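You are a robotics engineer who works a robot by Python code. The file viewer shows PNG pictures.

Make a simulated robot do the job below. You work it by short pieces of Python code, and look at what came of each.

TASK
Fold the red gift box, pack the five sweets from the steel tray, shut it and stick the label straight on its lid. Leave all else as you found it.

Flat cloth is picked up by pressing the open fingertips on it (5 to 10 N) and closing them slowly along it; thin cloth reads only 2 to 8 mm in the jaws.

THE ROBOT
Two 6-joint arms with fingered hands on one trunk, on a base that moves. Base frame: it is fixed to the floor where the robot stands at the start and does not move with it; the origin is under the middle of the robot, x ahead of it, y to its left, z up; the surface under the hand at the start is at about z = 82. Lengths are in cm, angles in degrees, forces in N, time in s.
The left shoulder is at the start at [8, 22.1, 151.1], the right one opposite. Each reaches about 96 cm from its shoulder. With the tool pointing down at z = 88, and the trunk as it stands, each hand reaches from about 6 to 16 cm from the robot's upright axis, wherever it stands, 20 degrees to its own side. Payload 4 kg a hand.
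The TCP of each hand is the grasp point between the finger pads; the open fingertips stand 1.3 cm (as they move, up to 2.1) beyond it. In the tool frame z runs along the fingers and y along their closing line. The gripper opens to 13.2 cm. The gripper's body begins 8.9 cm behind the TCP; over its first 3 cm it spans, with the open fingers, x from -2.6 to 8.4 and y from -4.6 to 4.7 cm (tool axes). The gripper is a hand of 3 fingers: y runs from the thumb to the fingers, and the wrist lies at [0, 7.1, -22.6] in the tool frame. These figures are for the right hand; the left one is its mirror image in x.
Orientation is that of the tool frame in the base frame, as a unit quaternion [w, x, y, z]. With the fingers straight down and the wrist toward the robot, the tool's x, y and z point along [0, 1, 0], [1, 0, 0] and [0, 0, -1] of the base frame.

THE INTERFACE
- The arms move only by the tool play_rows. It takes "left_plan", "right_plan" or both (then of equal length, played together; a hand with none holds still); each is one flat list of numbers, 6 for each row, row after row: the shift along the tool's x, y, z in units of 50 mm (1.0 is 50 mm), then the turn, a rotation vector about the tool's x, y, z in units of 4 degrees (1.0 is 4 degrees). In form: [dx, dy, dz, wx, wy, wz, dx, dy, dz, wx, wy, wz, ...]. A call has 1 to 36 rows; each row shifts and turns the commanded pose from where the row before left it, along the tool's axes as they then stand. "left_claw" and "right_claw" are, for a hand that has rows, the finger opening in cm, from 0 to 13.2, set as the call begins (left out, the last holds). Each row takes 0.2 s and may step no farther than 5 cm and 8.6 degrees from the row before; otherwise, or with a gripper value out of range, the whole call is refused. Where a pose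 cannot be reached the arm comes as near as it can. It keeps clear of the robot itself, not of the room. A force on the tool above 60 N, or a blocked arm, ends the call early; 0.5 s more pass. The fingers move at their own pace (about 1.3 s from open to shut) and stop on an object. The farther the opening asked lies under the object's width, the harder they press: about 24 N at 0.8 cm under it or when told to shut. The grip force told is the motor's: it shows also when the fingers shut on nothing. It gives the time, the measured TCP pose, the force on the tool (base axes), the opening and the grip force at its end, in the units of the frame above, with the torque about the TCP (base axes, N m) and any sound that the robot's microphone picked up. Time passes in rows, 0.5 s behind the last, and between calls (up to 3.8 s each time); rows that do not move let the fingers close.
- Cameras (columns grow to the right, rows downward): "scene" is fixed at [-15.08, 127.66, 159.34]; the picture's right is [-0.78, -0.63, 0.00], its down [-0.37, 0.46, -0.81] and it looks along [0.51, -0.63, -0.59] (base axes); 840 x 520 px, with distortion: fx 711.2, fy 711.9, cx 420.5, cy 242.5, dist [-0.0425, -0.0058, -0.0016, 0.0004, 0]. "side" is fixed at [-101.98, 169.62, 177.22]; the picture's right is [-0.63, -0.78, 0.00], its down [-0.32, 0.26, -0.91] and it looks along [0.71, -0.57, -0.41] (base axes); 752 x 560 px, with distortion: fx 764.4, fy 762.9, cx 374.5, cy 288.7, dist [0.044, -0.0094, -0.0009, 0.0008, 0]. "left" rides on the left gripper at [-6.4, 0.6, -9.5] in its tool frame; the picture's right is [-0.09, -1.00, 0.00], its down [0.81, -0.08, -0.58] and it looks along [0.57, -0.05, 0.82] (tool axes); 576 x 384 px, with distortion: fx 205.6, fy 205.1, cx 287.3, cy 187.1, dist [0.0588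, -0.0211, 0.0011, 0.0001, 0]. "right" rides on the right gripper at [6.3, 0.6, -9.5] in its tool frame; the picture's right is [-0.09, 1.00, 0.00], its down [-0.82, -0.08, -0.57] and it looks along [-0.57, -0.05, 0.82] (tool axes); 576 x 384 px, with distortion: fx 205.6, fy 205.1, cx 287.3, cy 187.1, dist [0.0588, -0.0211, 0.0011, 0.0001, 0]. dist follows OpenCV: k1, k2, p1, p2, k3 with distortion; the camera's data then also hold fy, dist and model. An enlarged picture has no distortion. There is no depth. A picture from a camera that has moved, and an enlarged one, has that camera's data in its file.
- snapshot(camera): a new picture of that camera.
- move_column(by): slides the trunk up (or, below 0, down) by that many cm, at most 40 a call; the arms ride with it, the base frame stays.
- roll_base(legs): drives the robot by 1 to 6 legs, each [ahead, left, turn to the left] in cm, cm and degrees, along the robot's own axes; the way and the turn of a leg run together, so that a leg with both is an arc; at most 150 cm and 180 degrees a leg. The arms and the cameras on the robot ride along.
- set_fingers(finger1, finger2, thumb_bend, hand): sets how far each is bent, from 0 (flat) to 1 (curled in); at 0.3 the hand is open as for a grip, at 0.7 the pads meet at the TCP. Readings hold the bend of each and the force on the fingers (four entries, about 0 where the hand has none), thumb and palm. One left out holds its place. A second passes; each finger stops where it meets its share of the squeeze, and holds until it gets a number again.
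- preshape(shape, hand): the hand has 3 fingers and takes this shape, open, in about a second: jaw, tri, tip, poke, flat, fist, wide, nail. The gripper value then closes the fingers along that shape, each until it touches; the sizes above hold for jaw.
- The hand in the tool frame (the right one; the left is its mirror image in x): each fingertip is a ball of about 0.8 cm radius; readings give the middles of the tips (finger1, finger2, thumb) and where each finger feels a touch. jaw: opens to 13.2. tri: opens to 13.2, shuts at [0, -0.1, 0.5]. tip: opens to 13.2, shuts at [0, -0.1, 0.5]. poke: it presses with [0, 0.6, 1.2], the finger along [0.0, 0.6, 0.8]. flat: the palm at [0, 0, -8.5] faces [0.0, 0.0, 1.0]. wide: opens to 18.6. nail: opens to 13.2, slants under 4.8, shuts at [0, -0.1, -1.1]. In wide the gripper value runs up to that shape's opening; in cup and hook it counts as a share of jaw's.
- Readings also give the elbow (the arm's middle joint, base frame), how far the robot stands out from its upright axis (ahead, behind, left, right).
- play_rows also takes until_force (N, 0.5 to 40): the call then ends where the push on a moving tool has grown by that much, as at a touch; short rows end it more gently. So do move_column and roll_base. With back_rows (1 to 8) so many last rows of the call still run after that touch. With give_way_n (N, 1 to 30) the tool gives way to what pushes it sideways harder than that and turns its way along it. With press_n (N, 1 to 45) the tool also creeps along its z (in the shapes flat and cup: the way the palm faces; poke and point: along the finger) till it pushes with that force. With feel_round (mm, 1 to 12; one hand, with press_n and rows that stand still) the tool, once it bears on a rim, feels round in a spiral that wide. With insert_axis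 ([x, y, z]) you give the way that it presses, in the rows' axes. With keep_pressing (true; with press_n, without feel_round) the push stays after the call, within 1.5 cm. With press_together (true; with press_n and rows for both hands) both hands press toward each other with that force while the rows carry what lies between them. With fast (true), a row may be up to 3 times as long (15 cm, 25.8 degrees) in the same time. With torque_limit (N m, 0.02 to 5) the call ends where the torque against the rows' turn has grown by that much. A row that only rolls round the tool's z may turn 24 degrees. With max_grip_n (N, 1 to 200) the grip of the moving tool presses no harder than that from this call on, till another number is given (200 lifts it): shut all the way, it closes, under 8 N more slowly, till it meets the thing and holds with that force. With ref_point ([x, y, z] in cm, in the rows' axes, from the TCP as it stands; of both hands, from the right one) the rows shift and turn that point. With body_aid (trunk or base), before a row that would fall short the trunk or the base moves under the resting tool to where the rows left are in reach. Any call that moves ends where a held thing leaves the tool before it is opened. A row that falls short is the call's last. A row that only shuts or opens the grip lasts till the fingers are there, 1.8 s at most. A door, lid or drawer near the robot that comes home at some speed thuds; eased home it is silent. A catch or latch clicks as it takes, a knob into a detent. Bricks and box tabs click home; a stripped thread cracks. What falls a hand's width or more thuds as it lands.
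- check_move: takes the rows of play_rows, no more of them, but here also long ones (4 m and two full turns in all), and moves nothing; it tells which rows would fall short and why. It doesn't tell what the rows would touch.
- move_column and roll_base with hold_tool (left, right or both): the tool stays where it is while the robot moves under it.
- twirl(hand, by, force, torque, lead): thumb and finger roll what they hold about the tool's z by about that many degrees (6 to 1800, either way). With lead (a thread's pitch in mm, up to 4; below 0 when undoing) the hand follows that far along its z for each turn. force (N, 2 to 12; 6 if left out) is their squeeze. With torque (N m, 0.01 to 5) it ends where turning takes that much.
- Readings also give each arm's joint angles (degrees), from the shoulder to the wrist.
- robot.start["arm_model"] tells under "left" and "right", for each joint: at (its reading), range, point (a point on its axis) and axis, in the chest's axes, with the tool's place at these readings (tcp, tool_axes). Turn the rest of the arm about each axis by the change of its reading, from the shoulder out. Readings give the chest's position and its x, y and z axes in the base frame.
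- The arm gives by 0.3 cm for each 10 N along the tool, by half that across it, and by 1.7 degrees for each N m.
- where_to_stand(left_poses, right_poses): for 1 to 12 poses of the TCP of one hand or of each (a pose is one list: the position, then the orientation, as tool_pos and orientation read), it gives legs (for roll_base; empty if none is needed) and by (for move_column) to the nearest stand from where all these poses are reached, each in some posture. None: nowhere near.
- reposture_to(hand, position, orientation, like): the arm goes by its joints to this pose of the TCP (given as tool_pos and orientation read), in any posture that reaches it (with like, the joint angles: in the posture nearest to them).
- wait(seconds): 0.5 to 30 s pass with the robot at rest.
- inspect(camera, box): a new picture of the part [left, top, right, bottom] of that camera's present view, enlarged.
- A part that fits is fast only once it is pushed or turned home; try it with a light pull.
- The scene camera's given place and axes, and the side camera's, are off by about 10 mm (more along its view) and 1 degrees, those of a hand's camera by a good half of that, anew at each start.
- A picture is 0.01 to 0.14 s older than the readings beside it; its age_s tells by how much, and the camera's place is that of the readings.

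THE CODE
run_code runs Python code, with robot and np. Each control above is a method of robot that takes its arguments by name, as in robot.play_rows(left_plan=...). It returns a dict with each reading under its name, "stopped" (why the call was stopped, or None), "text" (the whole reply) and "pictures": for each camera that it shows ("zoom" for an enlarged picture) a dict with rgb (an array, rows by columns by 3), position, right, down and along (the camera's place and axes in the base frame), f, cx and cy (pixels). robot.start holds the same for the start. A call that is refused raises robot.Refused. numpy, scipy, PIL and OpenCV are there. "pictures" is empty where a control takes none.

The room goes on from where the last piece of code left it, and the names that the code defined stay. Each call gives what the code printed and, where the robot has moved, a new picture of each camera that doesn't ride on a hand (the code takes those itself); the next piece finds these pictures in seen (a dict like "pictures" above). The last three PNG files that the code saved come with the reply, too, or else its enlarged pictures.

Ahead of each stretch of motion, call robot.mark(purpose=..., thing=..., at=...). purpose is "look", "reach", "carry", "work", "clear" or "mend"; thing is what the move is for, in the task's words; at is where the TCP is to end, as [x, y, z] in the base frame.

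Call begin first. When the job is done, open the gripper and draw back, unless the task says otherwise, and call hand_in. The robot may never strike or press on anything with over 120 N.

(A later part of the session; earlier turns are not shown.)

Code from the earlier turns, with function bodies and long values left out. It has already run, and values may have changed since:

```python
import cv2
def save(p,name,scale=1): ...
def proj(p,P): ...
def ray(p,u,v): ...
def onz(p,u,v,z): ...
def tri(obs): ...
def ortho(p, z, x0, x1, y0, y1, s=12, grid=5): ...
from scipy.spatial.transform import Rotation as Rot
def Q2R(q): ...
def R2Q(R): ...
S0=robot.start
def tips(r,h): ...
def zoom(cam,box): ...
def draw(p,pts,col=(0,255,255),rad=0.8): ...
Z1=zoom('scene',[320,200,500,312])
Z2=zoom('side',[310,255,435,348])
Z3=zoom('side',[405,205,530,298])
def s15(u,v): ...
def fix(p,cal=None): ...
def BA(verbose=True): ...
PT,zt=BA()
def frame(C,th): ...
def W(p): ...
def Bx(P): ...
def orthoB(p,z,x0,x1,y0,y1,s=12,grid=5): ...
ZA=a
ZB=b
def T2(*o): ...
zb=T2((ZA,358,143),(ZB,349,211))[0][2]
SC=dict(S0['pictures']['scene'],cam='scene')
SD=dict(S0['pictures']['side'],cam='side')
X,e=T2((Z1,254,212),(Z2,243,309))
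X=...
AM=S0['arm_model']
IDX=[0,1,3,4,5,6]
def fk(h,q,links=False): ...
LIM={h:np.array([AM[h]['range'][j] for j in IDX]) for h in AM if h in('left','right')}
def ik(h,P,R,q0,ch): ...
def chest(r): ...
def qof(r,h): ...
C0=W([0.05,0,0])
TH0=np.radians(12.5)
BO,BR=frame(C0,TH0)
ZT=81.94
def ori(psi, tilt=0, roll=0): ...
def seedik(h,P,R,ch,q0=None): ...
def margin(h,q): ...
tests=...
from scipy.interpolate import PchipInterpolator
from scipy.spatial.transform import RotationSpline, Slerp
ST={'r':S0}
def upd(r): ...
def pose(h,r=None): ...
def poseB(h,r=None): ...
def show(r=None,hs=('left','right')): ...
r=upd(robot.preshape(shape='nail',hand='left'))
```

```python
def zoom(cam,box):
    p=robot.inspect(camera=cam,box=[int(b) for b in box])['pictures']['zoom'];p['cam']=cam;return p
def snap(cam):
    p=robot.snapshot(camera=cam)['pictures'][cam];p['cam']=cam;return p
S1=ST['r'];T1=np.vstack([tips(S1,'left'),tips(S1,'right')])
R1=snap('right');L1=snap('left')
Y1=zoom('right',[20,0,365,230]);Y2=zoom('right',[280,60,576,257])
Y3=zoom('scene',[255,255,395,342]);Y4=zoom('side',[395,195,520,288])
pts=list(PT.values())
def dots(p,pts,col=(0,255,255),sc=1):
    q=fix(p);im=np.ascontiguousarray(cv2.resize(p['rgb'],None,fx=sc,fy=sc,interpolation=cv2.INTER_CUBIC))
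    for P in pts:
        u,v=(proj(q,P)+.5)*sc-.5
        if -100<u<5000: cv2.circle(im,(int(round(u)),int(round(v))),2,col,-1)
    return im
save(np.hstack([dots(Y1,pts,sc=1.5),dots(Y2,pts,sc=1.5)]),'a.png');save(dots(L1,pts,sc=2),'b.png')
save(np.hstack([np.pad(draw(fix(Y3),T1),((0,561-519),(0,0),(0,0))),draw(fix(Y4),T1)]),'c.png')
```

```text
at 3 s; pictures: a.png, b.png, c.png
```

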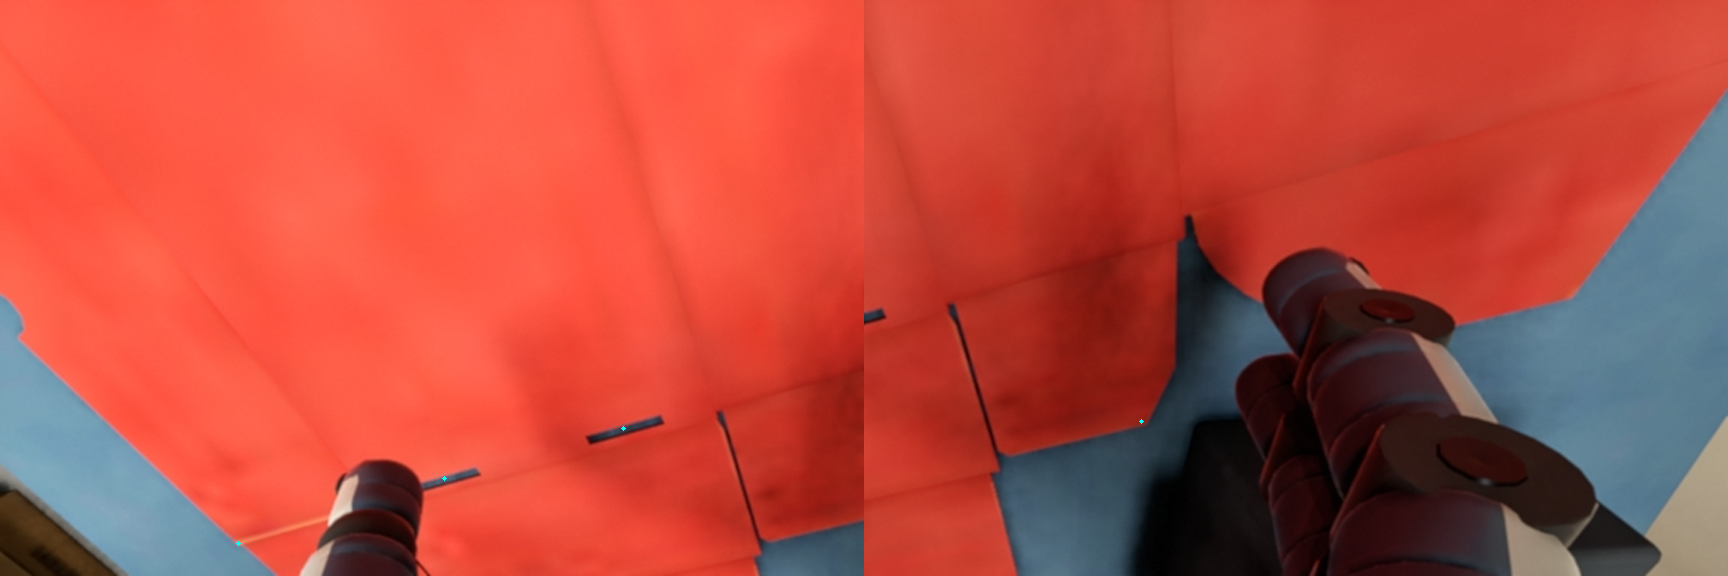

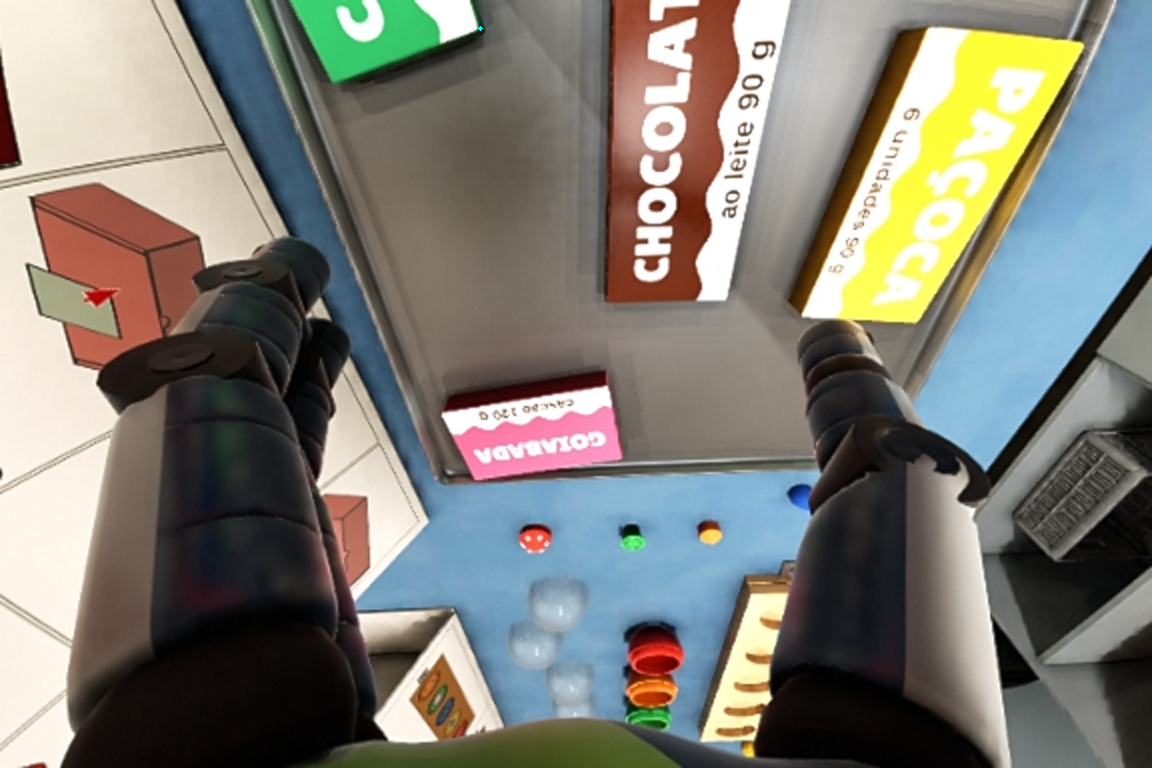

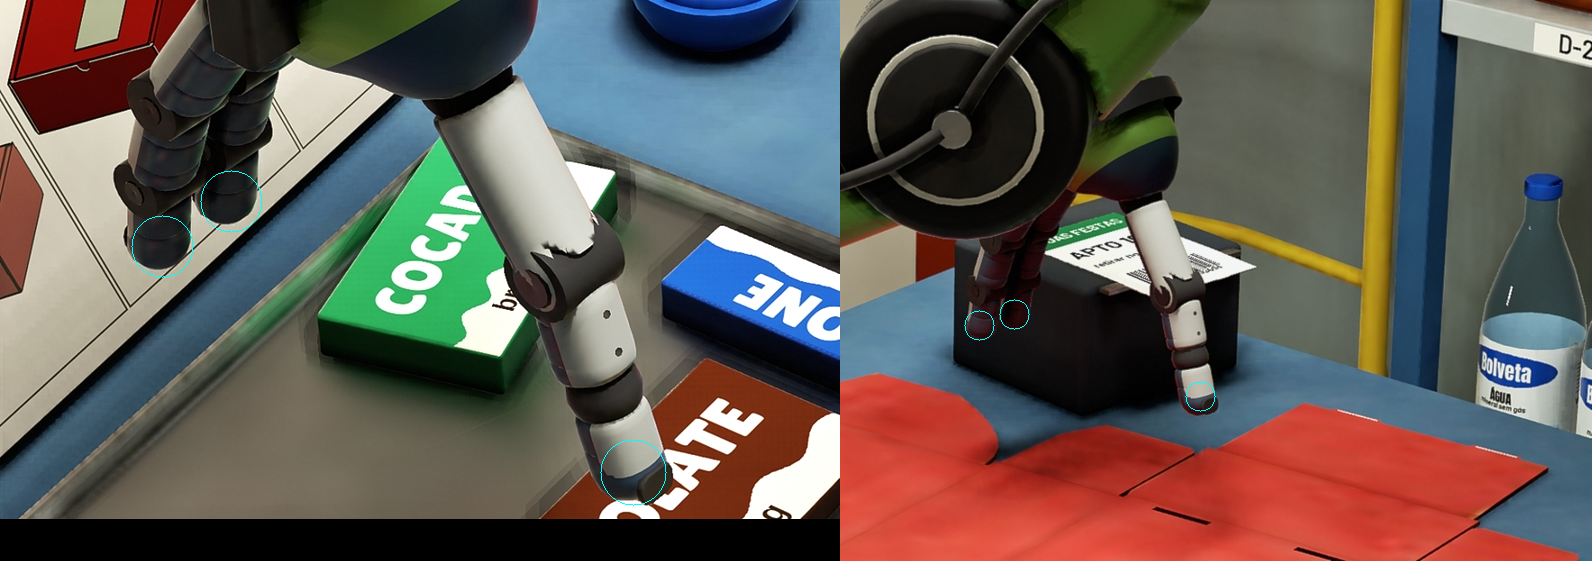

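```python
def dense(wps,smooth=True,ms=3.5,ma=7.5):
    P=np.array([w[0] for w in wps],float);Rs=Rot.from_matrix(np.array([w[1] for w in wps]))
    c=[0]
    for i in range(1,len(wps)):
        c.append(c[-1]+max(np.hypot(np.linalg.norm(P[i]-P[i-1])/ms,np.degrees((Rs[i-1].inv()*Rs[i]).magnitude())/ma/1.5),1e-3))
    c=np.array(c);s=np.linspace(0,c[-1],400)
    if smooth and len(wps)>2: PP=PchipInterpolator(c,P)(s)
    else: PP=np.stack([np.interp(s,c,P[:,k]) for k in range(3)],1)
    RR=Slerp(c,Rs)(np.clip(s,0,c[-1]))
    d=np.maximum(np.linalg.norm(np.diff(PP,axis=0),axis=1)/ms,np.degrees((RR[:-1].inv()*RR[1:]).magnitude())/ma)+1e-9
    return PP,RR,np.concatenate([[0],np.cumsum(d)])
def profile(n,ease):
    w=np.ones(n)
    if ease and n>=4:
        w[0]=.5;w[-1]=.3;w[-2]=.65
    return np.cumsum(w)/w.sum(),w.sum()
def sample(D,fr):
    PP,RR,c=D;s=np.clip(np.array(fr)*c[-1],0,c[-1])
    return list(zip(np.stack([np.interp(s,c,PP[:,k]) for k in range(3)],1),Slerp(c,RR)(s).as_matrix()))
def torows(start,seq):
    rows=[];p,R=start
    for p2,R2 in seq:
        rows+=list(R.T@(p2-p)/5)+list(np.degrees(Rot.from_matrix(R.T@R2).as_rotvec())/4);p,R=p2,R2
    return [float(round(x,5)) for x in rows]
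CMD={}
def cur(h): return CMD[h] if h in CMD else poseB(h)
def simq(h,seq):
    q=qof(ST['r'],h);ch=chest(ST['r']);out=[]
    for p,R in seq:
        q,e=ik(h,W(p),BR@R,q,ch);out.append(list(q)+[e])
    return np.array(out)
def mk(purpose,thing,p): robot.mark(purpose=purpose,thing=thing,at=[float(round(x,1)) for x in W(p)])
def go(left=None,right=None,lc=None,rc=None,ms=3.5,ma=7.5,n=None,ease=True,smooth=True,dry=False,mark=None,pre=0,post=0,raw=False,quiet=False,**kw):
    Wp={h:w for h,w in(('left',left),('right',right)) if w is not None}
    st={h:cur(h) for h in Wp}
    if raw: seqs={h:[(np.array(p,float),R) for p,R in Wp[h]] for h in Wp}
    else:
        D={h:dense([st[h]]+list(Wp[h]),smooth,ms,ma) for h in Wp}
        need=max(d[2][-1] for d in D.values())
        if n is None:
            n=max(1,int(np.ceil(need-1e-6)))
            while profile(n,ease)[1]<need-1e-6:n+=1
        fr=profile(n,ease)[0]
        seqs={h:sample(D[h],fr) for h in Wp}
    seqs={h:[st[h]]*pre+s+[s[-1]]*post for h,s in seqs.items()}
    args={h+'_plan':torows(st[h],seqs[h]) for h in Wp}
    if dry:
        for h in Wp:
            q=simq(h,seqs[h]);print(h,len(seqs[h]),'rows qmin',q.min(0).round(),'qmax',q.max(0).round(),'maxstep',np.abs(np.diff(q[:,:6],axis=0)).max().round() if len(q)>1 else 0)
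        print(robot.check_move(**args)['text']);return seqs
    if lc is not None:args['left_claw']=lc
    if rc is not None:args['right_claw']=rc
    if mark: mk(mark[0],mark[1],seqs[mark[2] if len(mark)>2 else list(Wp)[0]][-1][0])
    r=upd(robot.play_rows(**args,**kw))
    for h in Wp:
        pm,Rm=poseB(h);pe,Re=seqs[h][-1]
        if r['stopped'] or any(k in kw for k in('press_n','give_way_n')) or np.linalg.norm(pm-pe)>.8: CMD.pop(h,None)
        else: CMD[h]=(pe,Re)
    if not quiet: show(r,list(Wp))
    return r
P_=lambda *a: np.array(a,float)
LW=[(P_(-8,25,10),ori(-5,12)),(P_(-17,7,5),ori(0,22))]
RW=[(P_(1,-6.8,6),ori(-80)),(P_(0,-6.5,2.2),ori(-90))]
s=go(left=LW,right=RW,dry=True)
```

```text
left 17 rows qmin [ -32.  -24.   57.  -27. -128.  -45.    0.] qmax [  40.   29.  117.   13. -101.   46.    0.] maxstep 11.0
right 17 rows qmin [ -22.   13.   37.   17. -115.   26.    0.] qmax [-20.  41.  72.  41. -78.  91.   0.] maxstep 6.0
left hand would fall short: row 1, 2, 3, 4, 5, 6, 7, 8, 9, 10, 11, 12, 13, 14, 15, 16 (row 1: joint 5 at its end (1 is at the shoulder); short by 1.0 cm and 0.0 degrees; another posture of the arm reaches the last pose; with body_aid the robot looks for a place from which the rows are in reach)
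right hand would fall short: row 2 (row 2: joint 5 at its end (1 is at the shoulder); short by 0.5 cm and 2.0 degrees; another posture of the arm reaches the last pose; with body_aid the robot looks for a place from which the rows are in reach)
left fingertips at the last pose, as now bent (base frame): [[36.4, 25.2, 89.3], [35.9, 27.6, 89.3], [22.6, 23.4, 83.8]]
right fingertips at the last pose, as now bent (base frame): [[51.3, 8.5, 83.8], [49.0, 8.0, 83.8], [47.0, 22.8, 83.9]]
at 3 s; pictures: scene, side
```

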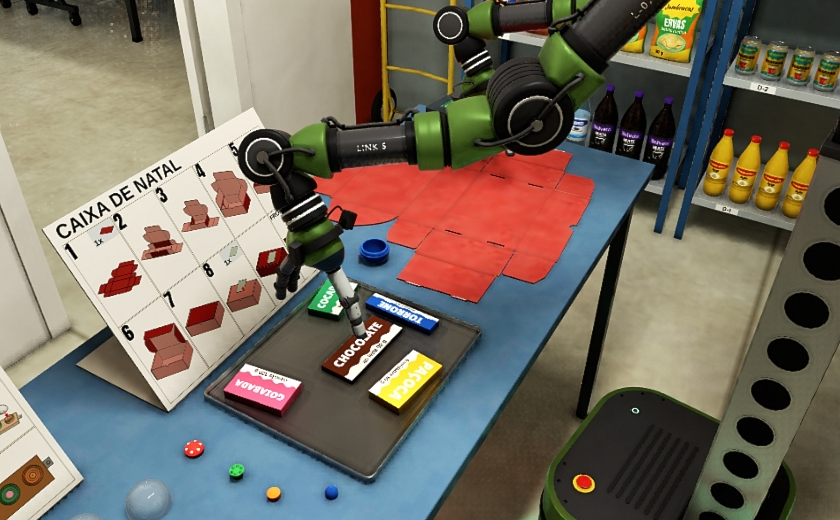

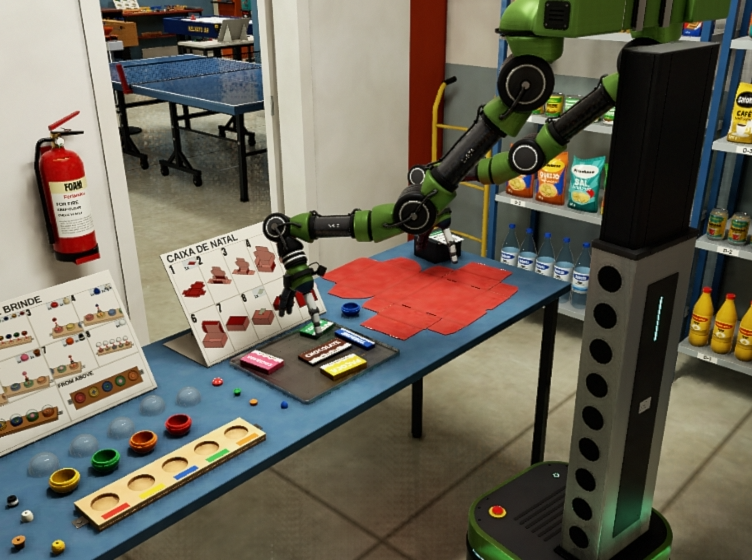

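```python
p0,_=poseB('left');p1,_=poseB('right')
LW=[(p0+P_(-1.5,-6,0.3),ori(-15,15)),(P_(-7,26,9.5),ori(-10,32)),(P_(-17,7,4.5),ori(0,30))]
RW=[(p1+P_(-1,0,-1.5),ori(-28,2)),(P_(1,-6.8,5),ori(-80)),(P_(0,-6.5,2.2),ori(-90))]
s=go(left=LW,right=RW,dry=True)
```

```text
left 17 rows qmin [ -38.  -31.   59.  -25. -114.  -47.    0.] qmax [ 41.  28. 120.   8. -92.  51.   0.] maxstep 14.0
right 17 rows qmin [ -22.   13.   36.   17. -113.   26.    0.] qmax [-20.  41.  70.  41. -78.  91.   0.] maxstep 5.0
left hand would fall short: row 10, 11, 12, 13, 14, 15, 16, 17 (row 10: the arm would meet the robot's body; short by 2.2 cm and 1.0 degrees; another posture of the arm reaches the last pose; with body_aid the robot looks for a place from which the rows are in reach)
left fingertips at the last pose, as now bent (base frame): [[36.0, 25.1, 89.8], [35.5, 27.5, 89.8], [23.1, 23.5, 82.4]]
right fingertips at the last pose, as now bent (base frame): [[51.3, 8.5, 83.8], [49.0, 8.0, 83.8], [47.0, 22.8, 83.9]]
at 3 s; pictures: scene, side
```

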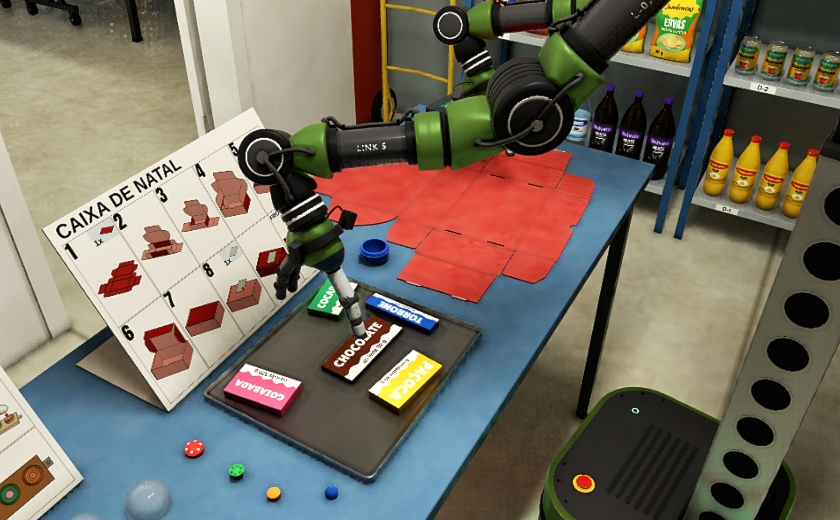

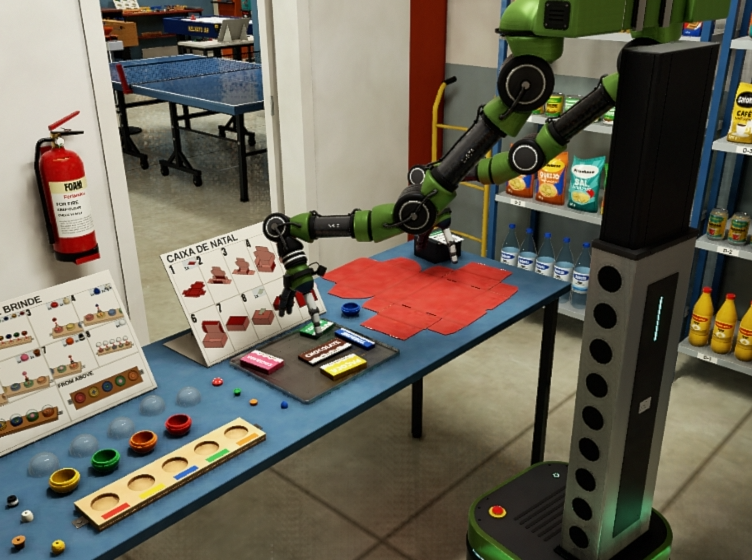

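```python
def chk(h,wps,verbose=True,ms=3.5,ma=7.5):
    st=cur(h);D=dense([st]+wps,True,ms,ma);n=min(36,int(np.ceil(D[2][-1]))+1);seq=sample(D,np.arange(1,n+1)/n)
    t=robot.check_move(**{h+'_plan':torows(st,seq)})['text'].split('\n')[0];q=simq(h,seq)
    print(n,t[:230])
    if verbose:
        import re
        m=re.search(r'\(row (\d+)',t)
        if m: i=int(m.group(1))-1;print('    at',seq[i][0].round(1),q[i].round())
        print('    end',q[-1].round())
for tl,ps,v in[(30,0,7),(20,0,7),(12,0,7),(20,20,7),(20,-25,7),(20,0,2),(30,0,0)]:
    print(tl,ps,v)
    chk('left',[(p0+P_(-1.5,-6,0.3),ori(-15,15)),(P_(0,26,8),ori(-10,25)),(P_(-5,9,5),ori(ps,tl)),(P_(-15,v,2),ori(ps,tl))])
```

```text
30 0 7
18 every row is in reach
    end [-34. -23. 106.   7. -89.  46.   0.]
20 0 7
18 every row is in reach
    end [ -27.  -19.  104.   13. -100.   41.    0.]
12 0 7
18 left hand would fall short: row 13 (row 13: joint 5 at its end (1 is at the shoulder); short by 2.1 cm and 2.0 degrees; another posture of the arm reaches the last pose; with body_aid the robot looks for a place from which the row
    at [-2.8 13.3  6.3] [  -4.   -6.  100.    6. -116.   14.    0.]
    end [ -23.  -15.  101.   17. -108.   38.    0.]
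20 20 7
18 every row is in reach
    end [-28. -19. 104.  17. -95.  60.   0.]
20 -25 7
18 every row is in reach
    end [ -26.  -20.  104.    5. -104.   14.    0.]
20 0 2
18 every row is in reach
    end [-35. -14. 100.  15. -99.  48.   0.]
30 0 0
19 every row is in reach
    end [-44. -15. 100.   8. -90.  57.   0.]
at 3 s; pictures: scene, side
```

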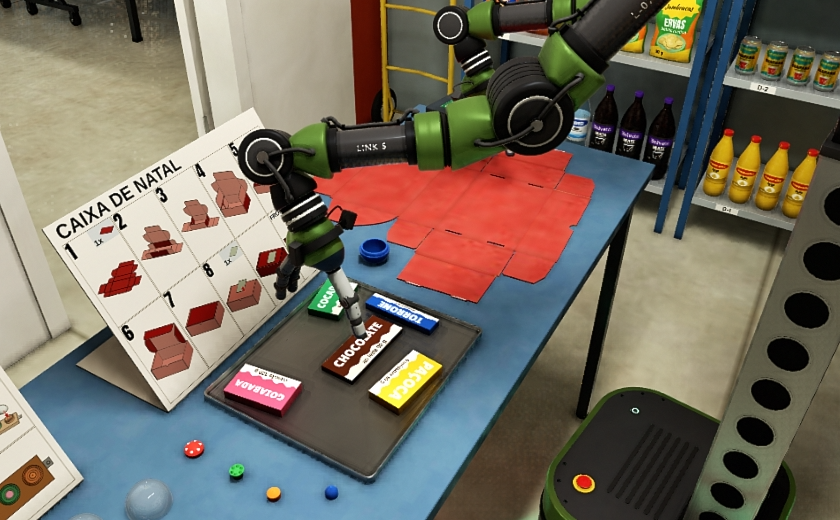

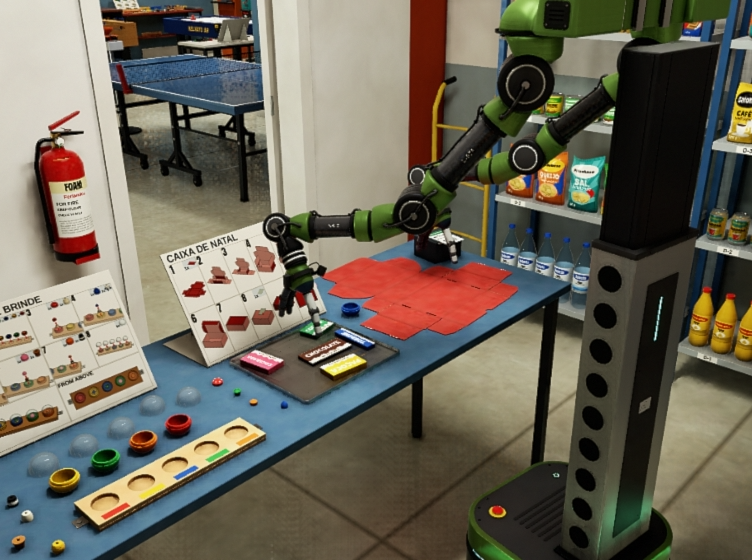

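```python
LW=[(p0+P_(-1.5,-6,0.3),ori(-15,15)),(P_(-2.5,26,7.5),ori(-10,23)),(P_(-10,11,4.8),ori(-3,23)),(P_(-15.5,6,3),ori(0,22))]
s=go(left=LW,right=RW,dry=True)
import re
if 'every row is in reach' in robot.check_move(left_plan=torows(cur('left'),s['left']),right_plan=torows(cur('right'),s['right']))['text']:
    r=go(left=LW,right=RW,lc=3.5,rc=6,mark=('reach','red gift box'))
    print(r['left_fingertips'],r['right_fingertips'],r['left_bend'])
    a=zoom('side',[405,240,530,333]);save(draw(fix(a),tips(r,'left')),'a.png')
    b=zoom('scene',[490,175,630,262]);save(draw(fix(b),tips(r,'left')),'b.png')
    save(snap('left'),'c.png',2)
```

```text
left 17 rows qmin [ -31.  -20.   59.  -25. -115.  -47.    0.] qmax [ 41.  28. 109.  13. -99.  44.   0.] maxstep 14.0
right 17 rows qmin [ -22.   13.   36.   17. -113.   26.    0.] qmax [-20.  41.  70.  41. -78.  91.   0.] maxstep 5.0
every row is in reach
left fingertips at the last pose, as now bent (base frame): [[38.1, 24.6, 87.3], [37.6, 26.9, 87.3], [24.3, 22.8, 81.8]]
right fingertips at the last pose, as now bent (base frame): [[51.3, 8.5, 83.8], [49.0, 8.0, 83.8], [47.0, 22.8, 83.9]]
t 7.3 stopped None | chest z 151.12 | []
  left [-15.38   5.85   2.98] z [ 0.38  0.01 -0.93] y [0.93 0.   0.38] F [-0.3  0.8  0.2] open 3.47 ff [0.0, 0.0, 0.1, 0.0, 0.1, 0.1] q [-32, -20, 106, 12, -99, 46]
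     tips [[-13.42, 4.59, 5.03], [-13.56, 7.07, 4.96], [-18.29, 5.83, 3.08]]
  right [-0.33 -6.58  2.29] z [-0.  0. -1.] y [ 0. -1. -0.] F [-0.4  0.3 -0.1] open 6.0 ff [0.0, 0.0, 0.1, 0.0, 0.1, 0.0] q [-21, 12, 70, 41, -79, 91]
     tips [[0.83, -10.36, 1.7], [-1.5, -10.36, 1.75], [-0.29, -2.67, 1.86]]
[[-1.26, 2.59, -1.17], [1.22, 2.43, -1.14], [-0.02, -2.66, -1.19]] [[1.15, 3.79, 0.59], [-1.18, 3.78, 0.54], [0.06, -3.91, 0.43]] [0.64, 0.64, 0.48]
at 7 s; pictures: scene, side, a.png, b.png, c.png
```

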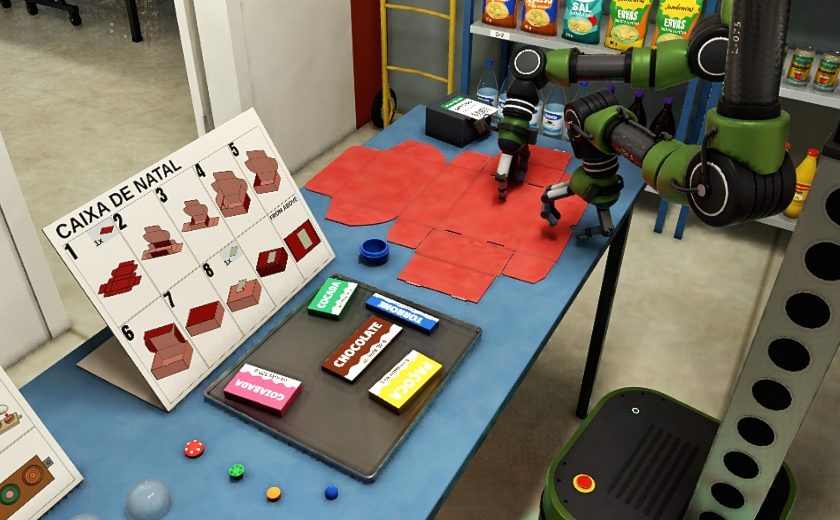

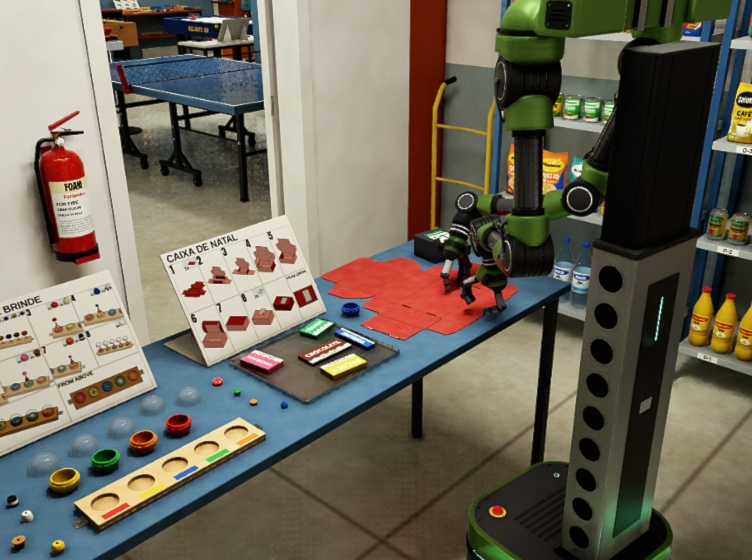

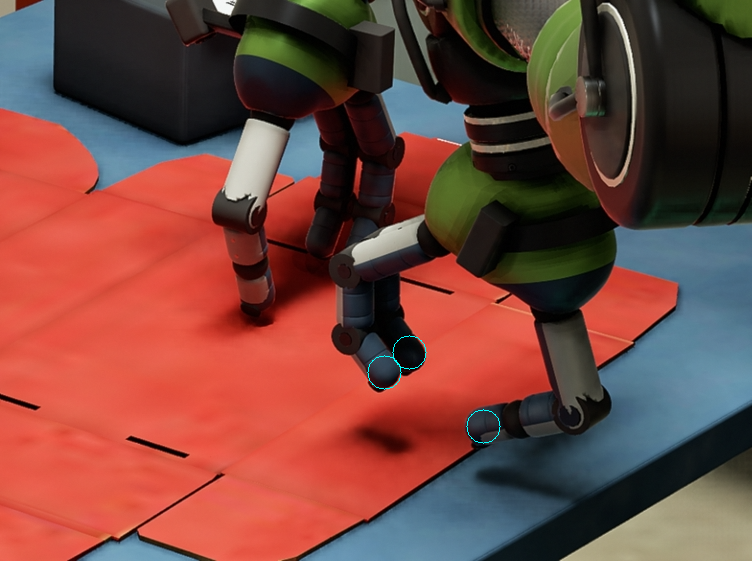

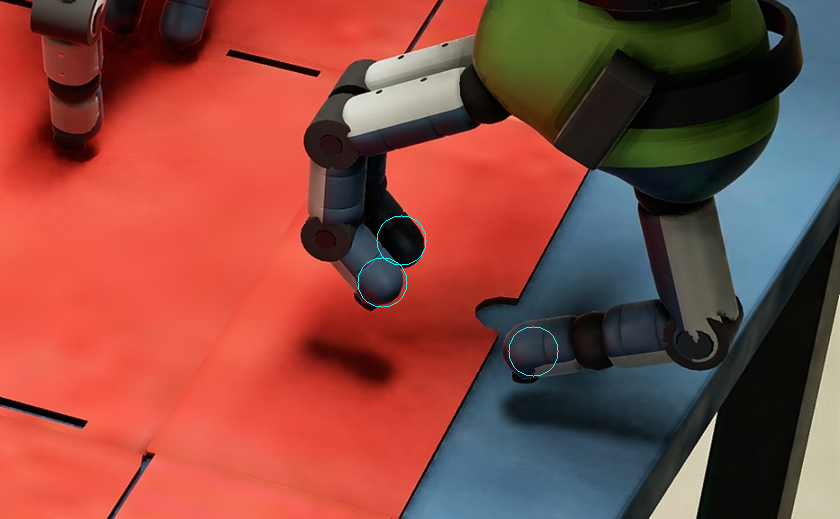

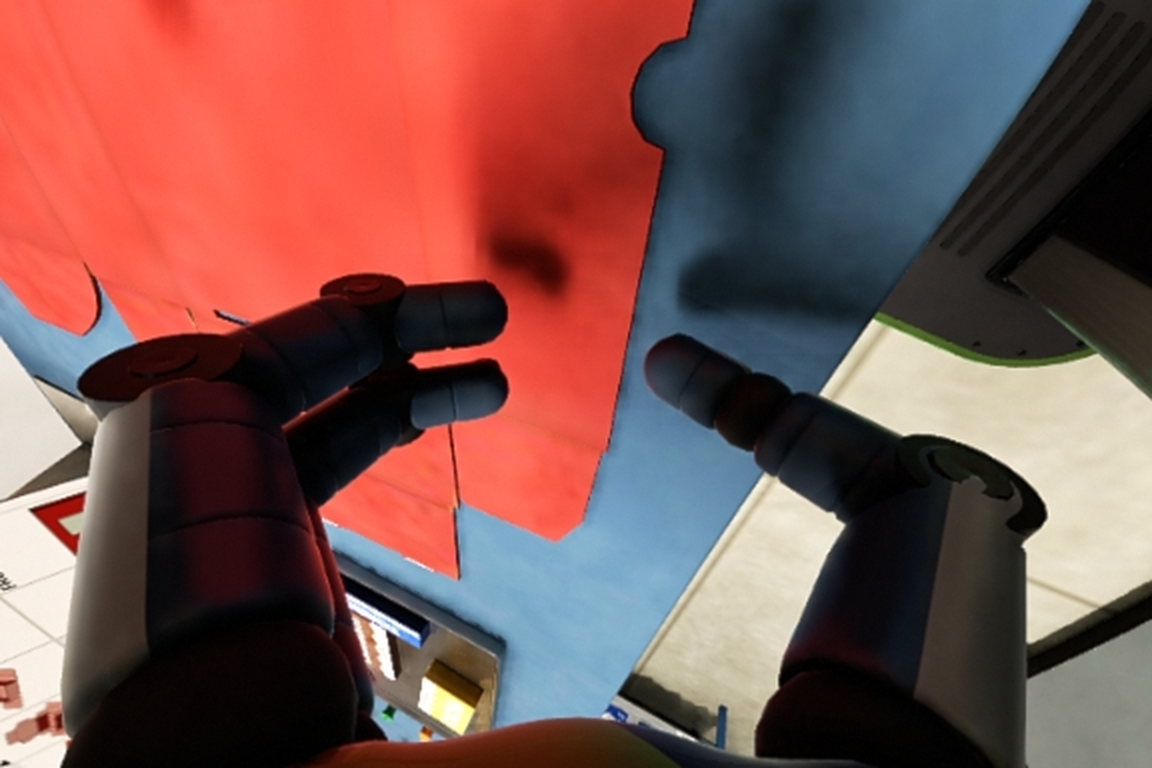

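```python
mk('work','red gift box (hold its floor)',P_(0,-6.5,1.5))
r=upd(robot.play_rows(right_plan=[0,0,0.1,0,0,0]+[0]*6*2,press_n=10,keep_pressing=True));CMD.pop('right',None);show(r,['right']);print(r['text'][:300])
p,R=cur('left')
r=go(left=[(p+P_(0.2,0,-2.4),R)],ms=.5,ease=False,until_force=1.5,mark=('reach','front wall of the red gift box'))
show()
b=zoom('scene',[520,190,660,277]);save(draw(fix(b),tips(r,'left')),'b.png')
save(zoom('left',[250,100,460,240]),'c.png',1.5)
```

```text
t 8.2 stopped None | chest z 151.16 | []
  right [-0.27 -6.52  1.75] z [ 0. -0. -1.] y [ 0. -1.  0.] F [-2.5 -0.3 17.5] open 6.06 ff [4.9, 5.1, 0.0, 0.1, 6.3, 0.0] q [-21, 13, 68, 40, -78, 90]
     tips [[0.88, -10.31, 1.18], [-1.45, -10.3, 1.22], [-0.21, -2.61, 1.3]]
time_s: 8.2
left_tool_pos: [30.93, 24.18, 84.81]
left_orientation: [0.118, 0.614, 0.766, 0.151]
left_force: [0.2, -0.3, -0.2]
left_mean force: [-0.17, 0.22, -0.38]
left_wrist_torque: [0.01, -0.02, 0.02]
left_opening: 3.47
left_finger_force: 0.0
left_shape: nail
left_bend: [0.64, 0.64, 0.48]
left_fin
t 10.1 stopped stopped in row 5 (left hand): the force on the tool changed by as much as was asked; the commanded pose now lies on the row's line, as far along as the tool got | chest z 151.01 | []
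  left [-15.26   5.62   0.78] z [ 0.38  0.01 -0.93] y [0.93 0.   0.38] F [ 0.4 -0.1  0.8] open 3.47 ff [0.0, 0.1, 0.0, 0.1, 0.1, 0.0] q [-32, -19, 102, 12, -96, 45]
     tips [[-13.3, 4.36, 2.83], [-13.44, 6.84, 2.76], [-18.1, 5.56, 1.0]]
t 10.1 stopped stopped in row 5 (left hand): the force on the tool changed by as much as was asked; the commanded pose now lies on the row's line, as far along as the tool got | chest z 151.01 | []
  left [-15.26   5.62   0.78] z [ 0.38  0.01 -0.93] y [0.93 0.   0.38] F [ 0.4 -0.1  0.8] open 3.47 ff [0.0, 0.1, 0.0, 0.1, 0.1, 0.0] q [-32, -19, 102, 12, -96, 45]
     tips [[-13.3, 4.36, 2.83], [-13.44, 6.84, 2.76], [-18.1, 5.56, 1.0]]
  right [-0.17 -6.51  1.77] z [-0. -0. -1.] y [ 0. -1.  0.] F [-2.7  0.2  8.8] open 5.94 ff [3.3, 3.2, 0.0, 0.1, 2.8, 0.0] q [-21, 12, 69, 40, -78, 91]
     tips [[0.99, -10.3, 1.19], [-1.34, -10.3, 1.25], [-0.12, -2.6, 1.33]]
at 10 s; pictures: scene, side, b.png, c.png
```

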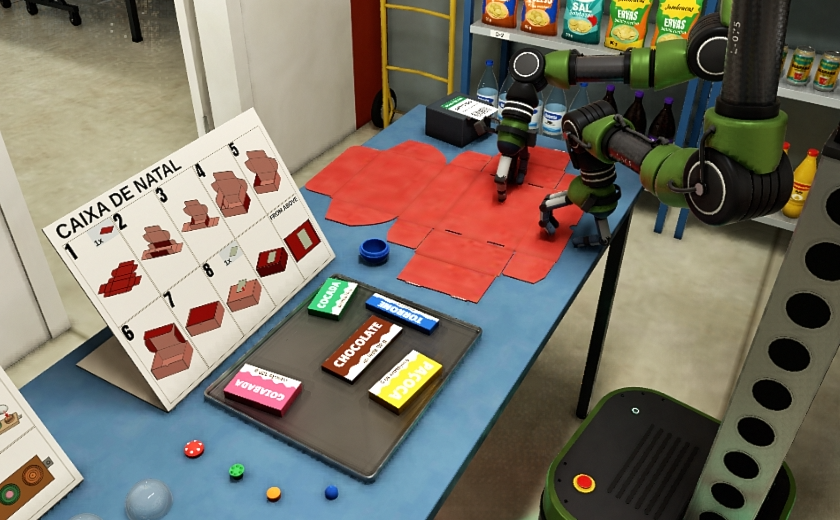

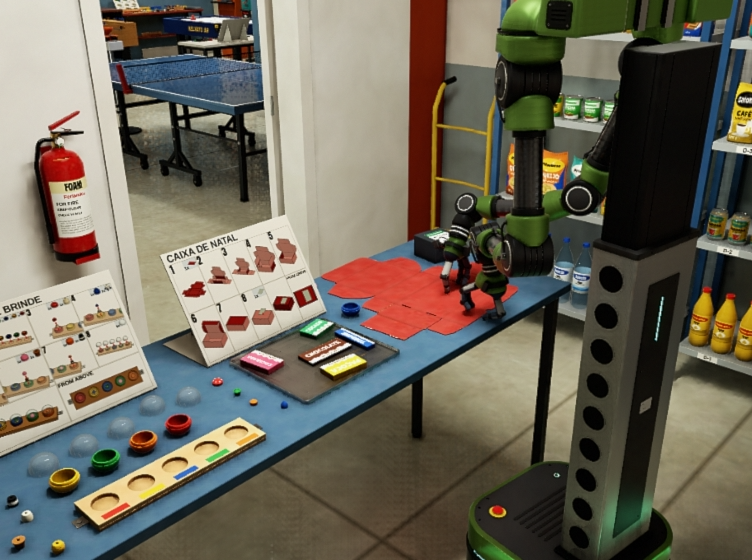

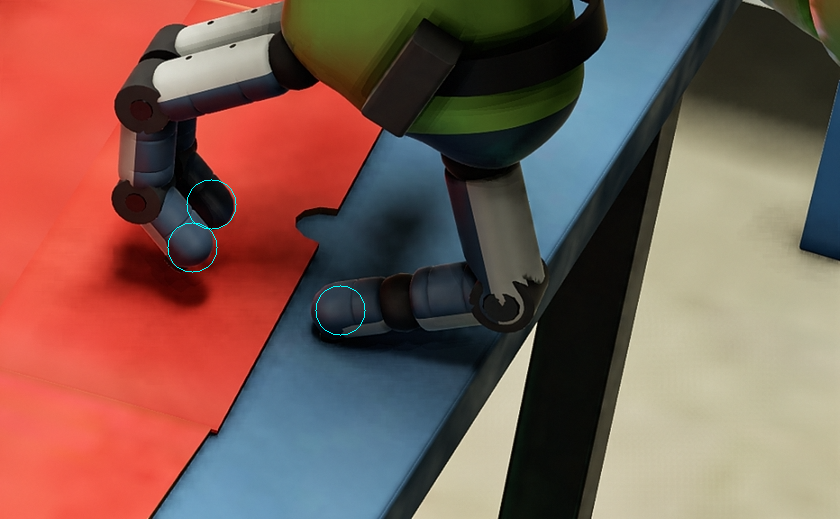

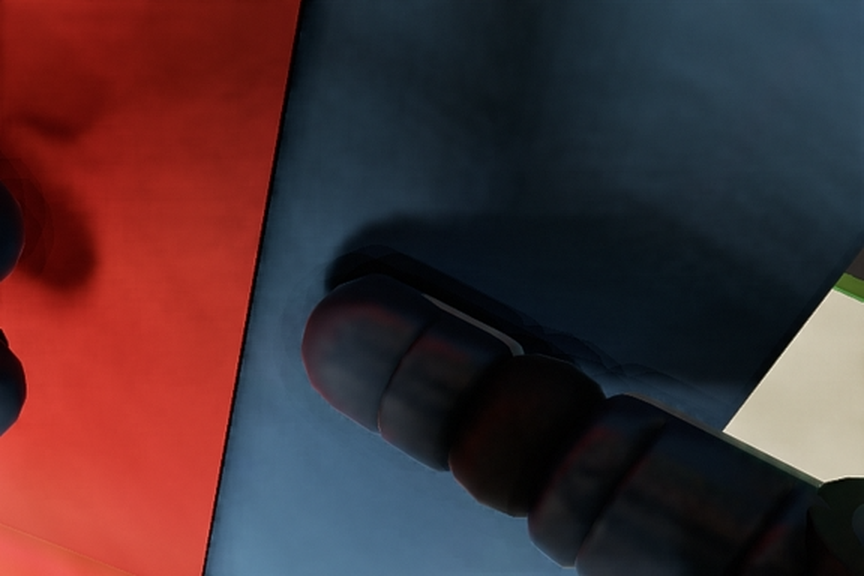

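```python
def onplane(p,u,v,axis,val):
    q=fix(p);o=Bx(q['position']);d=ray(q,u,v)@BR
    return o+d*(val-o[axis])/d[axis]
for px in[(503,308),(398,303),(340,310)]:
    print(px,[onplane(b,*px,1,v).round(2) for v in(5.56,6.6,6.9)])
print([onplane(b,*px,1,v).round(2) for px,v in[((141,109),8.0),((137,203),7.9)]])
for px in[(217,432),(318,245),(338,213)]: print([onplane(b,*px,2,z).round(2) for z in(.25,.38)])
print(r['text'])
```

```text
(503, 308) [array([-23.  ,   5.56,   2.61]), array([-23.13,   6.6 ,   3.32]), array([-23.17,   6.9 ,   3.52])]
(398, 303) [array([-19.83,   5.56,   1.8 ]), array([-19.99,   6.6 ,   2.51]), array([-20.04,   6.9 ,   2.72])]
(340, 310) [array([-18.1 ,   5.56,   0.98]), array([-18.28,   6.6 ,   1.7 ]), array([-18.33,   6.9 ,   1.91])]
[array([-11.54,   8.  ,   7.99]), array([-11.78,   7.9 ,   4.54])]
[array([-16.27,  12.5 ,   0.25]), array([-16.31,  12.67,   0.38])]
[array([-16.28,   1.23,   0.25]), array([-16.32,   1.43,   0.38])]
[array([-16.37,  -0.88,   0.25]), array([-16.4 ,  -0.69,   0.38])]
time_s: 10.1
left_tool_pos: [31.27, 24.1, 82.72]
left_orientation: [0.118, 0.614, 0.766, 0.151]
left_force: [0.4, 0.0, 0.8]
left_wrist_torque: [0.01, 0.0, -0.01]
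left_opening: 3.47
left_finger_force: 0.1
left_shape: nail
left_bend: [0.64, 0.64, 0.48]
left_finger forces: [0.0, 0.1, 0.0, 0.1, 0.1, 0.0]
left_fingertips: [[-1.26, 2.59, -1.17], [1.22, 2.43, -1.14], [-0.05, -2.55, -1.27]]
left_joint angles: [-31.8, -18.8, 0.0, 101.8, 12.4, -96.1, 44.6]
left_elbow: [0.61, 41.41, 114.36]
right_tool_pos: [48.63, 15.52, 83.71]
right_orientation: [0.002, 0.994, 0.11, -0.001]
right_force: [-2.7, -0.4, 8.8]
right_still pressing with: 10
right_wrist_torque: [-0.12, 0.0, -0.08]
right_opening: 5.94
right_finger_force: 0.0
right_shape: jaw
right_bend: [0.52, 0.52, 0.52]
right_finger forces: [3.3, 3.2, 0.0, 0.1, 2.8, 0.0]
right_fingertips: [[1.15, 3.79, 0.59], [-1.18, 3.78, 0.54], [0.06, -3.91, 0.43]]
right_touch: [[1.22, 3.99, 1.56], [-1.06, 3.89, 1.51], [0.12, -4.32, 1.41]]
right_joint angles: [-20.9, 12.5, 0.0, 68.7, 40.4, -78.1, 90.6]
right_elbow: [19.03, -3.02, 115.04]
left joints allow a turn about the tool's z of: [230.0, -100.0]
trunk travel left (down, up): [-76.4, 7.6]
robot x, y, heading: [-0.2, 14.72, -0.2]
stands out: [57.6, 29.0, 33.6, 31.3]
chest position: [-0.02, 14.92, 151.01]
chest axes: [[1.0, -0.0039, -0.0005], [0.0039, 1.0, -0.0002], [0.0005, 0.0002, 1.0]]
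stopped in row 5 (left hand): the force on the tool changed by as much as was asked; the commanded pose now lies on the row's line, as far along as the tool got
at 10 s; pictures: none, as the robot has not moved
```

```python
p,R=cur('left')
r=go(left=[(p+P_(2.6,0,-0.08),R)],ms=.3,ease=False,until_force=4,mark=('work','front wall of the red gift box'))
show();print(r.get('left_touch'),r['left_fingertips'])
b=zoom('scene',[520,190,660,277]);save(draw(fix(b),tips(r,'left')),'b.png')
save(zoom('left',[250,100,460,240]),'c.png',1.5)
```

```text
t 12.1 stopped stopped in row 8 (left hand): the force on the tool changed by as much as was asked; the commanded pose now lies on the row's line, as far along as the tool got | chest z 151.02 | []
  left [-13.86   5.87   0.84] z [ 0.37  0.01 -0.93] y [ 0.93 -0.    0.37] F [-0.2 -0.5 -0.7] open 3.46 ff [0.0, 0.1, 0.0, 0.0, 0.1, 0.1] q [-29, -17, 101, 12, -97, 42]
     tips [[-11.89, 4.59, 2.88], [-12.03, 7.07, 2.81], [-16.7, 5.81, 1.07]]
t 12.1 stopped stopped in row 8 (left hand): the force on the tool changed by as much as was asked; the commanded pose now lies on the row's line, as far along as the tool got | chest z 151.02 | []
  left [-13.86   5.87   0.84] z [ 0.37  0.01 -0.93] y [ 0.93 -0.    0.37] F [-0.2 -0.5 -0.7] open 3.46 ff [0.0, 0.1, 0.0, 0.0, 0.1, 0.1] q [-29, -17, 101, 12, -97, 42]
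     tips [[-11.89, 4.59, 2.88], [-12.03, 7.07, 2.81], [-16.7, 5.81, 1.07]]
  right [-0.14 -6.52  1.77] z [ 0. -0. -1.] y [ 0. -1.  0.] F [-1.4 -0.3 10.5] open 6.0 ff [5.5, 2.6, 0.0, 0.0, 2.5, 0.0] q [-21, 12, 69, 40, -78, 90]
     tips [[1.02, -10.31, 1.2], [-1.31, -10.3, 1.24], [-0.08, -2.61, 1.32]]
None [[-1.26, 2.59, -1.17], [1.22, 2.43, -1.14], [-0.05, -2.55, -1.27]]
at 12 s; pictures: scene, side, b.png, c.png
```

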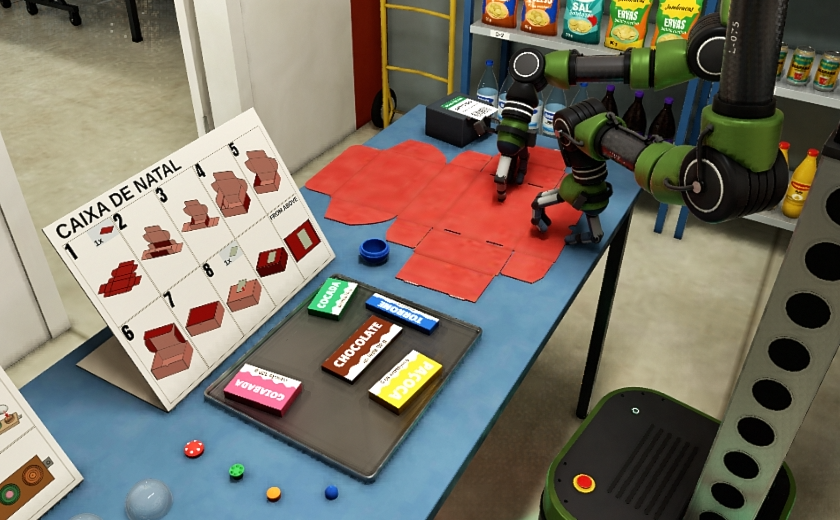

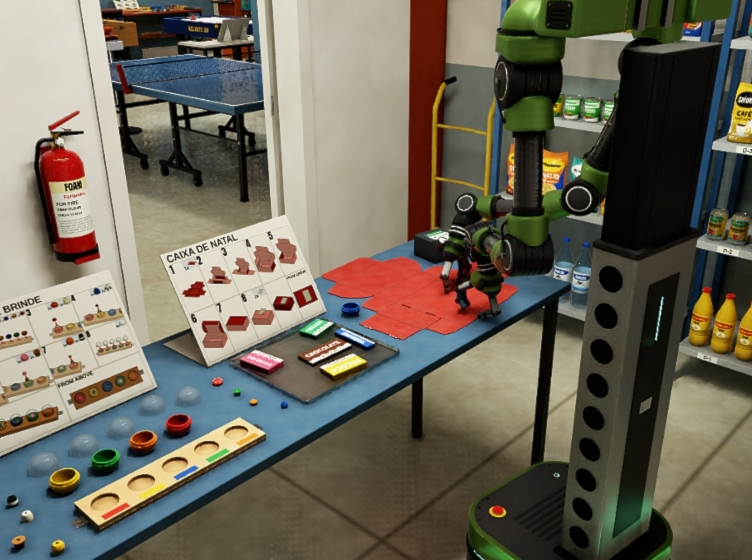

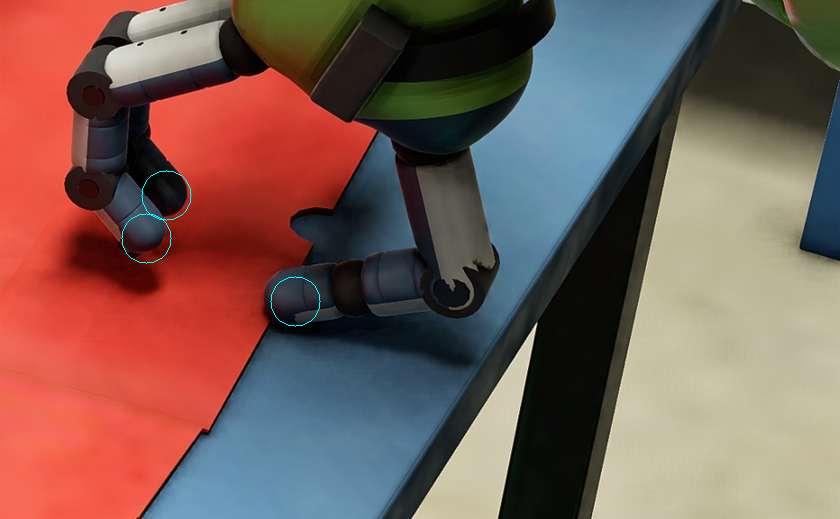

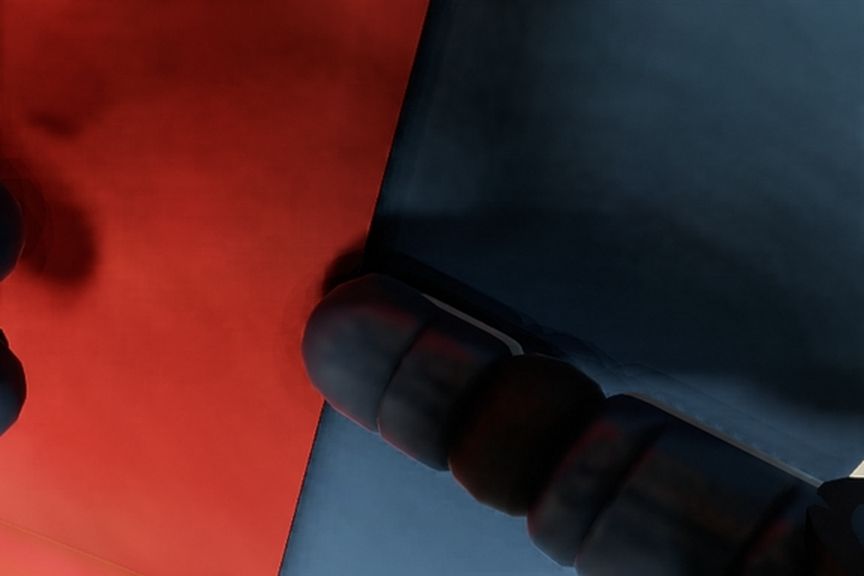

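```python
mk('work','red gift box (hold its floor)',P_(0,-6.5,1.7))
r=upd(robot.play_rows(right_plan=[0]*6*2,press_n=20,keep_pressing=True))
p,R=cur('left')
r=go(left=[(p+P_(0.0,0,0),R),(p+P_(0.0,0,0),R),(p+P_(0.12,0,0),R),(p+P_(0.24,0,0),R),(p+P_(0.36,0,0),R),(p+P_(0.36,0,0),R)],raw=True,press_n=4,insert_axis=[float(x) for x in R.T@P_(0,0,-1)],mark=('work','front wall of the red gift box'),quiet=True)
show();print(r.get('left_touch'),r['left_fingertips'])
b=zoom('scene',[520,190,660,277]);save(draw(fix(b),tips(r,'left')),'b.png')
c=zoom('left',[290,150,386,214]);save((255*(c['rgb']/255.)**.5).astype('uint8'),'c.png',1.5)
```

```text
t 15.1 stopped None | chest z 151.07 | []
  left [-13.84   5.85   0.91] z [ 0.37  0.01 -0.93] y [0.93 0.   0.37] F [-4.4 -0.   6.3] open 3.53 ff [0.0, 0.1, 0.0, 0.0, 7.5, 0.1] q [-29, -17, 100, 12, -97, 42]
     tips [[-11.87, 4.59, 2.95], [-12.02, 7.07, 2.88], [-16.79, 5.85, 1.03]]
  right [-0.13 -6.54  1.79] z [ 0. -0. -1.] y [ 0. -1.  0.] F [-1.4 -1.8 19. ] open 5.97 ff [6.4, 6.9, 0.0, 0.1, 6.2, 0.0] q [-21, 13, 68, 40, -78, 90]
     tips [[1.02, -10.33, 1.21], [-1.31, -10.32, 1.25], [-0.14, -2.62, 1.26]]
[None, None, [-0.21, -2.56, -0.23]] [[-1.26, 2.59, -1.17], [1.22, 2.43, -1.14], [0.01, -2.69, -1.2]]
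at 15 s; pictures: scene, side, b.png, c.png
```

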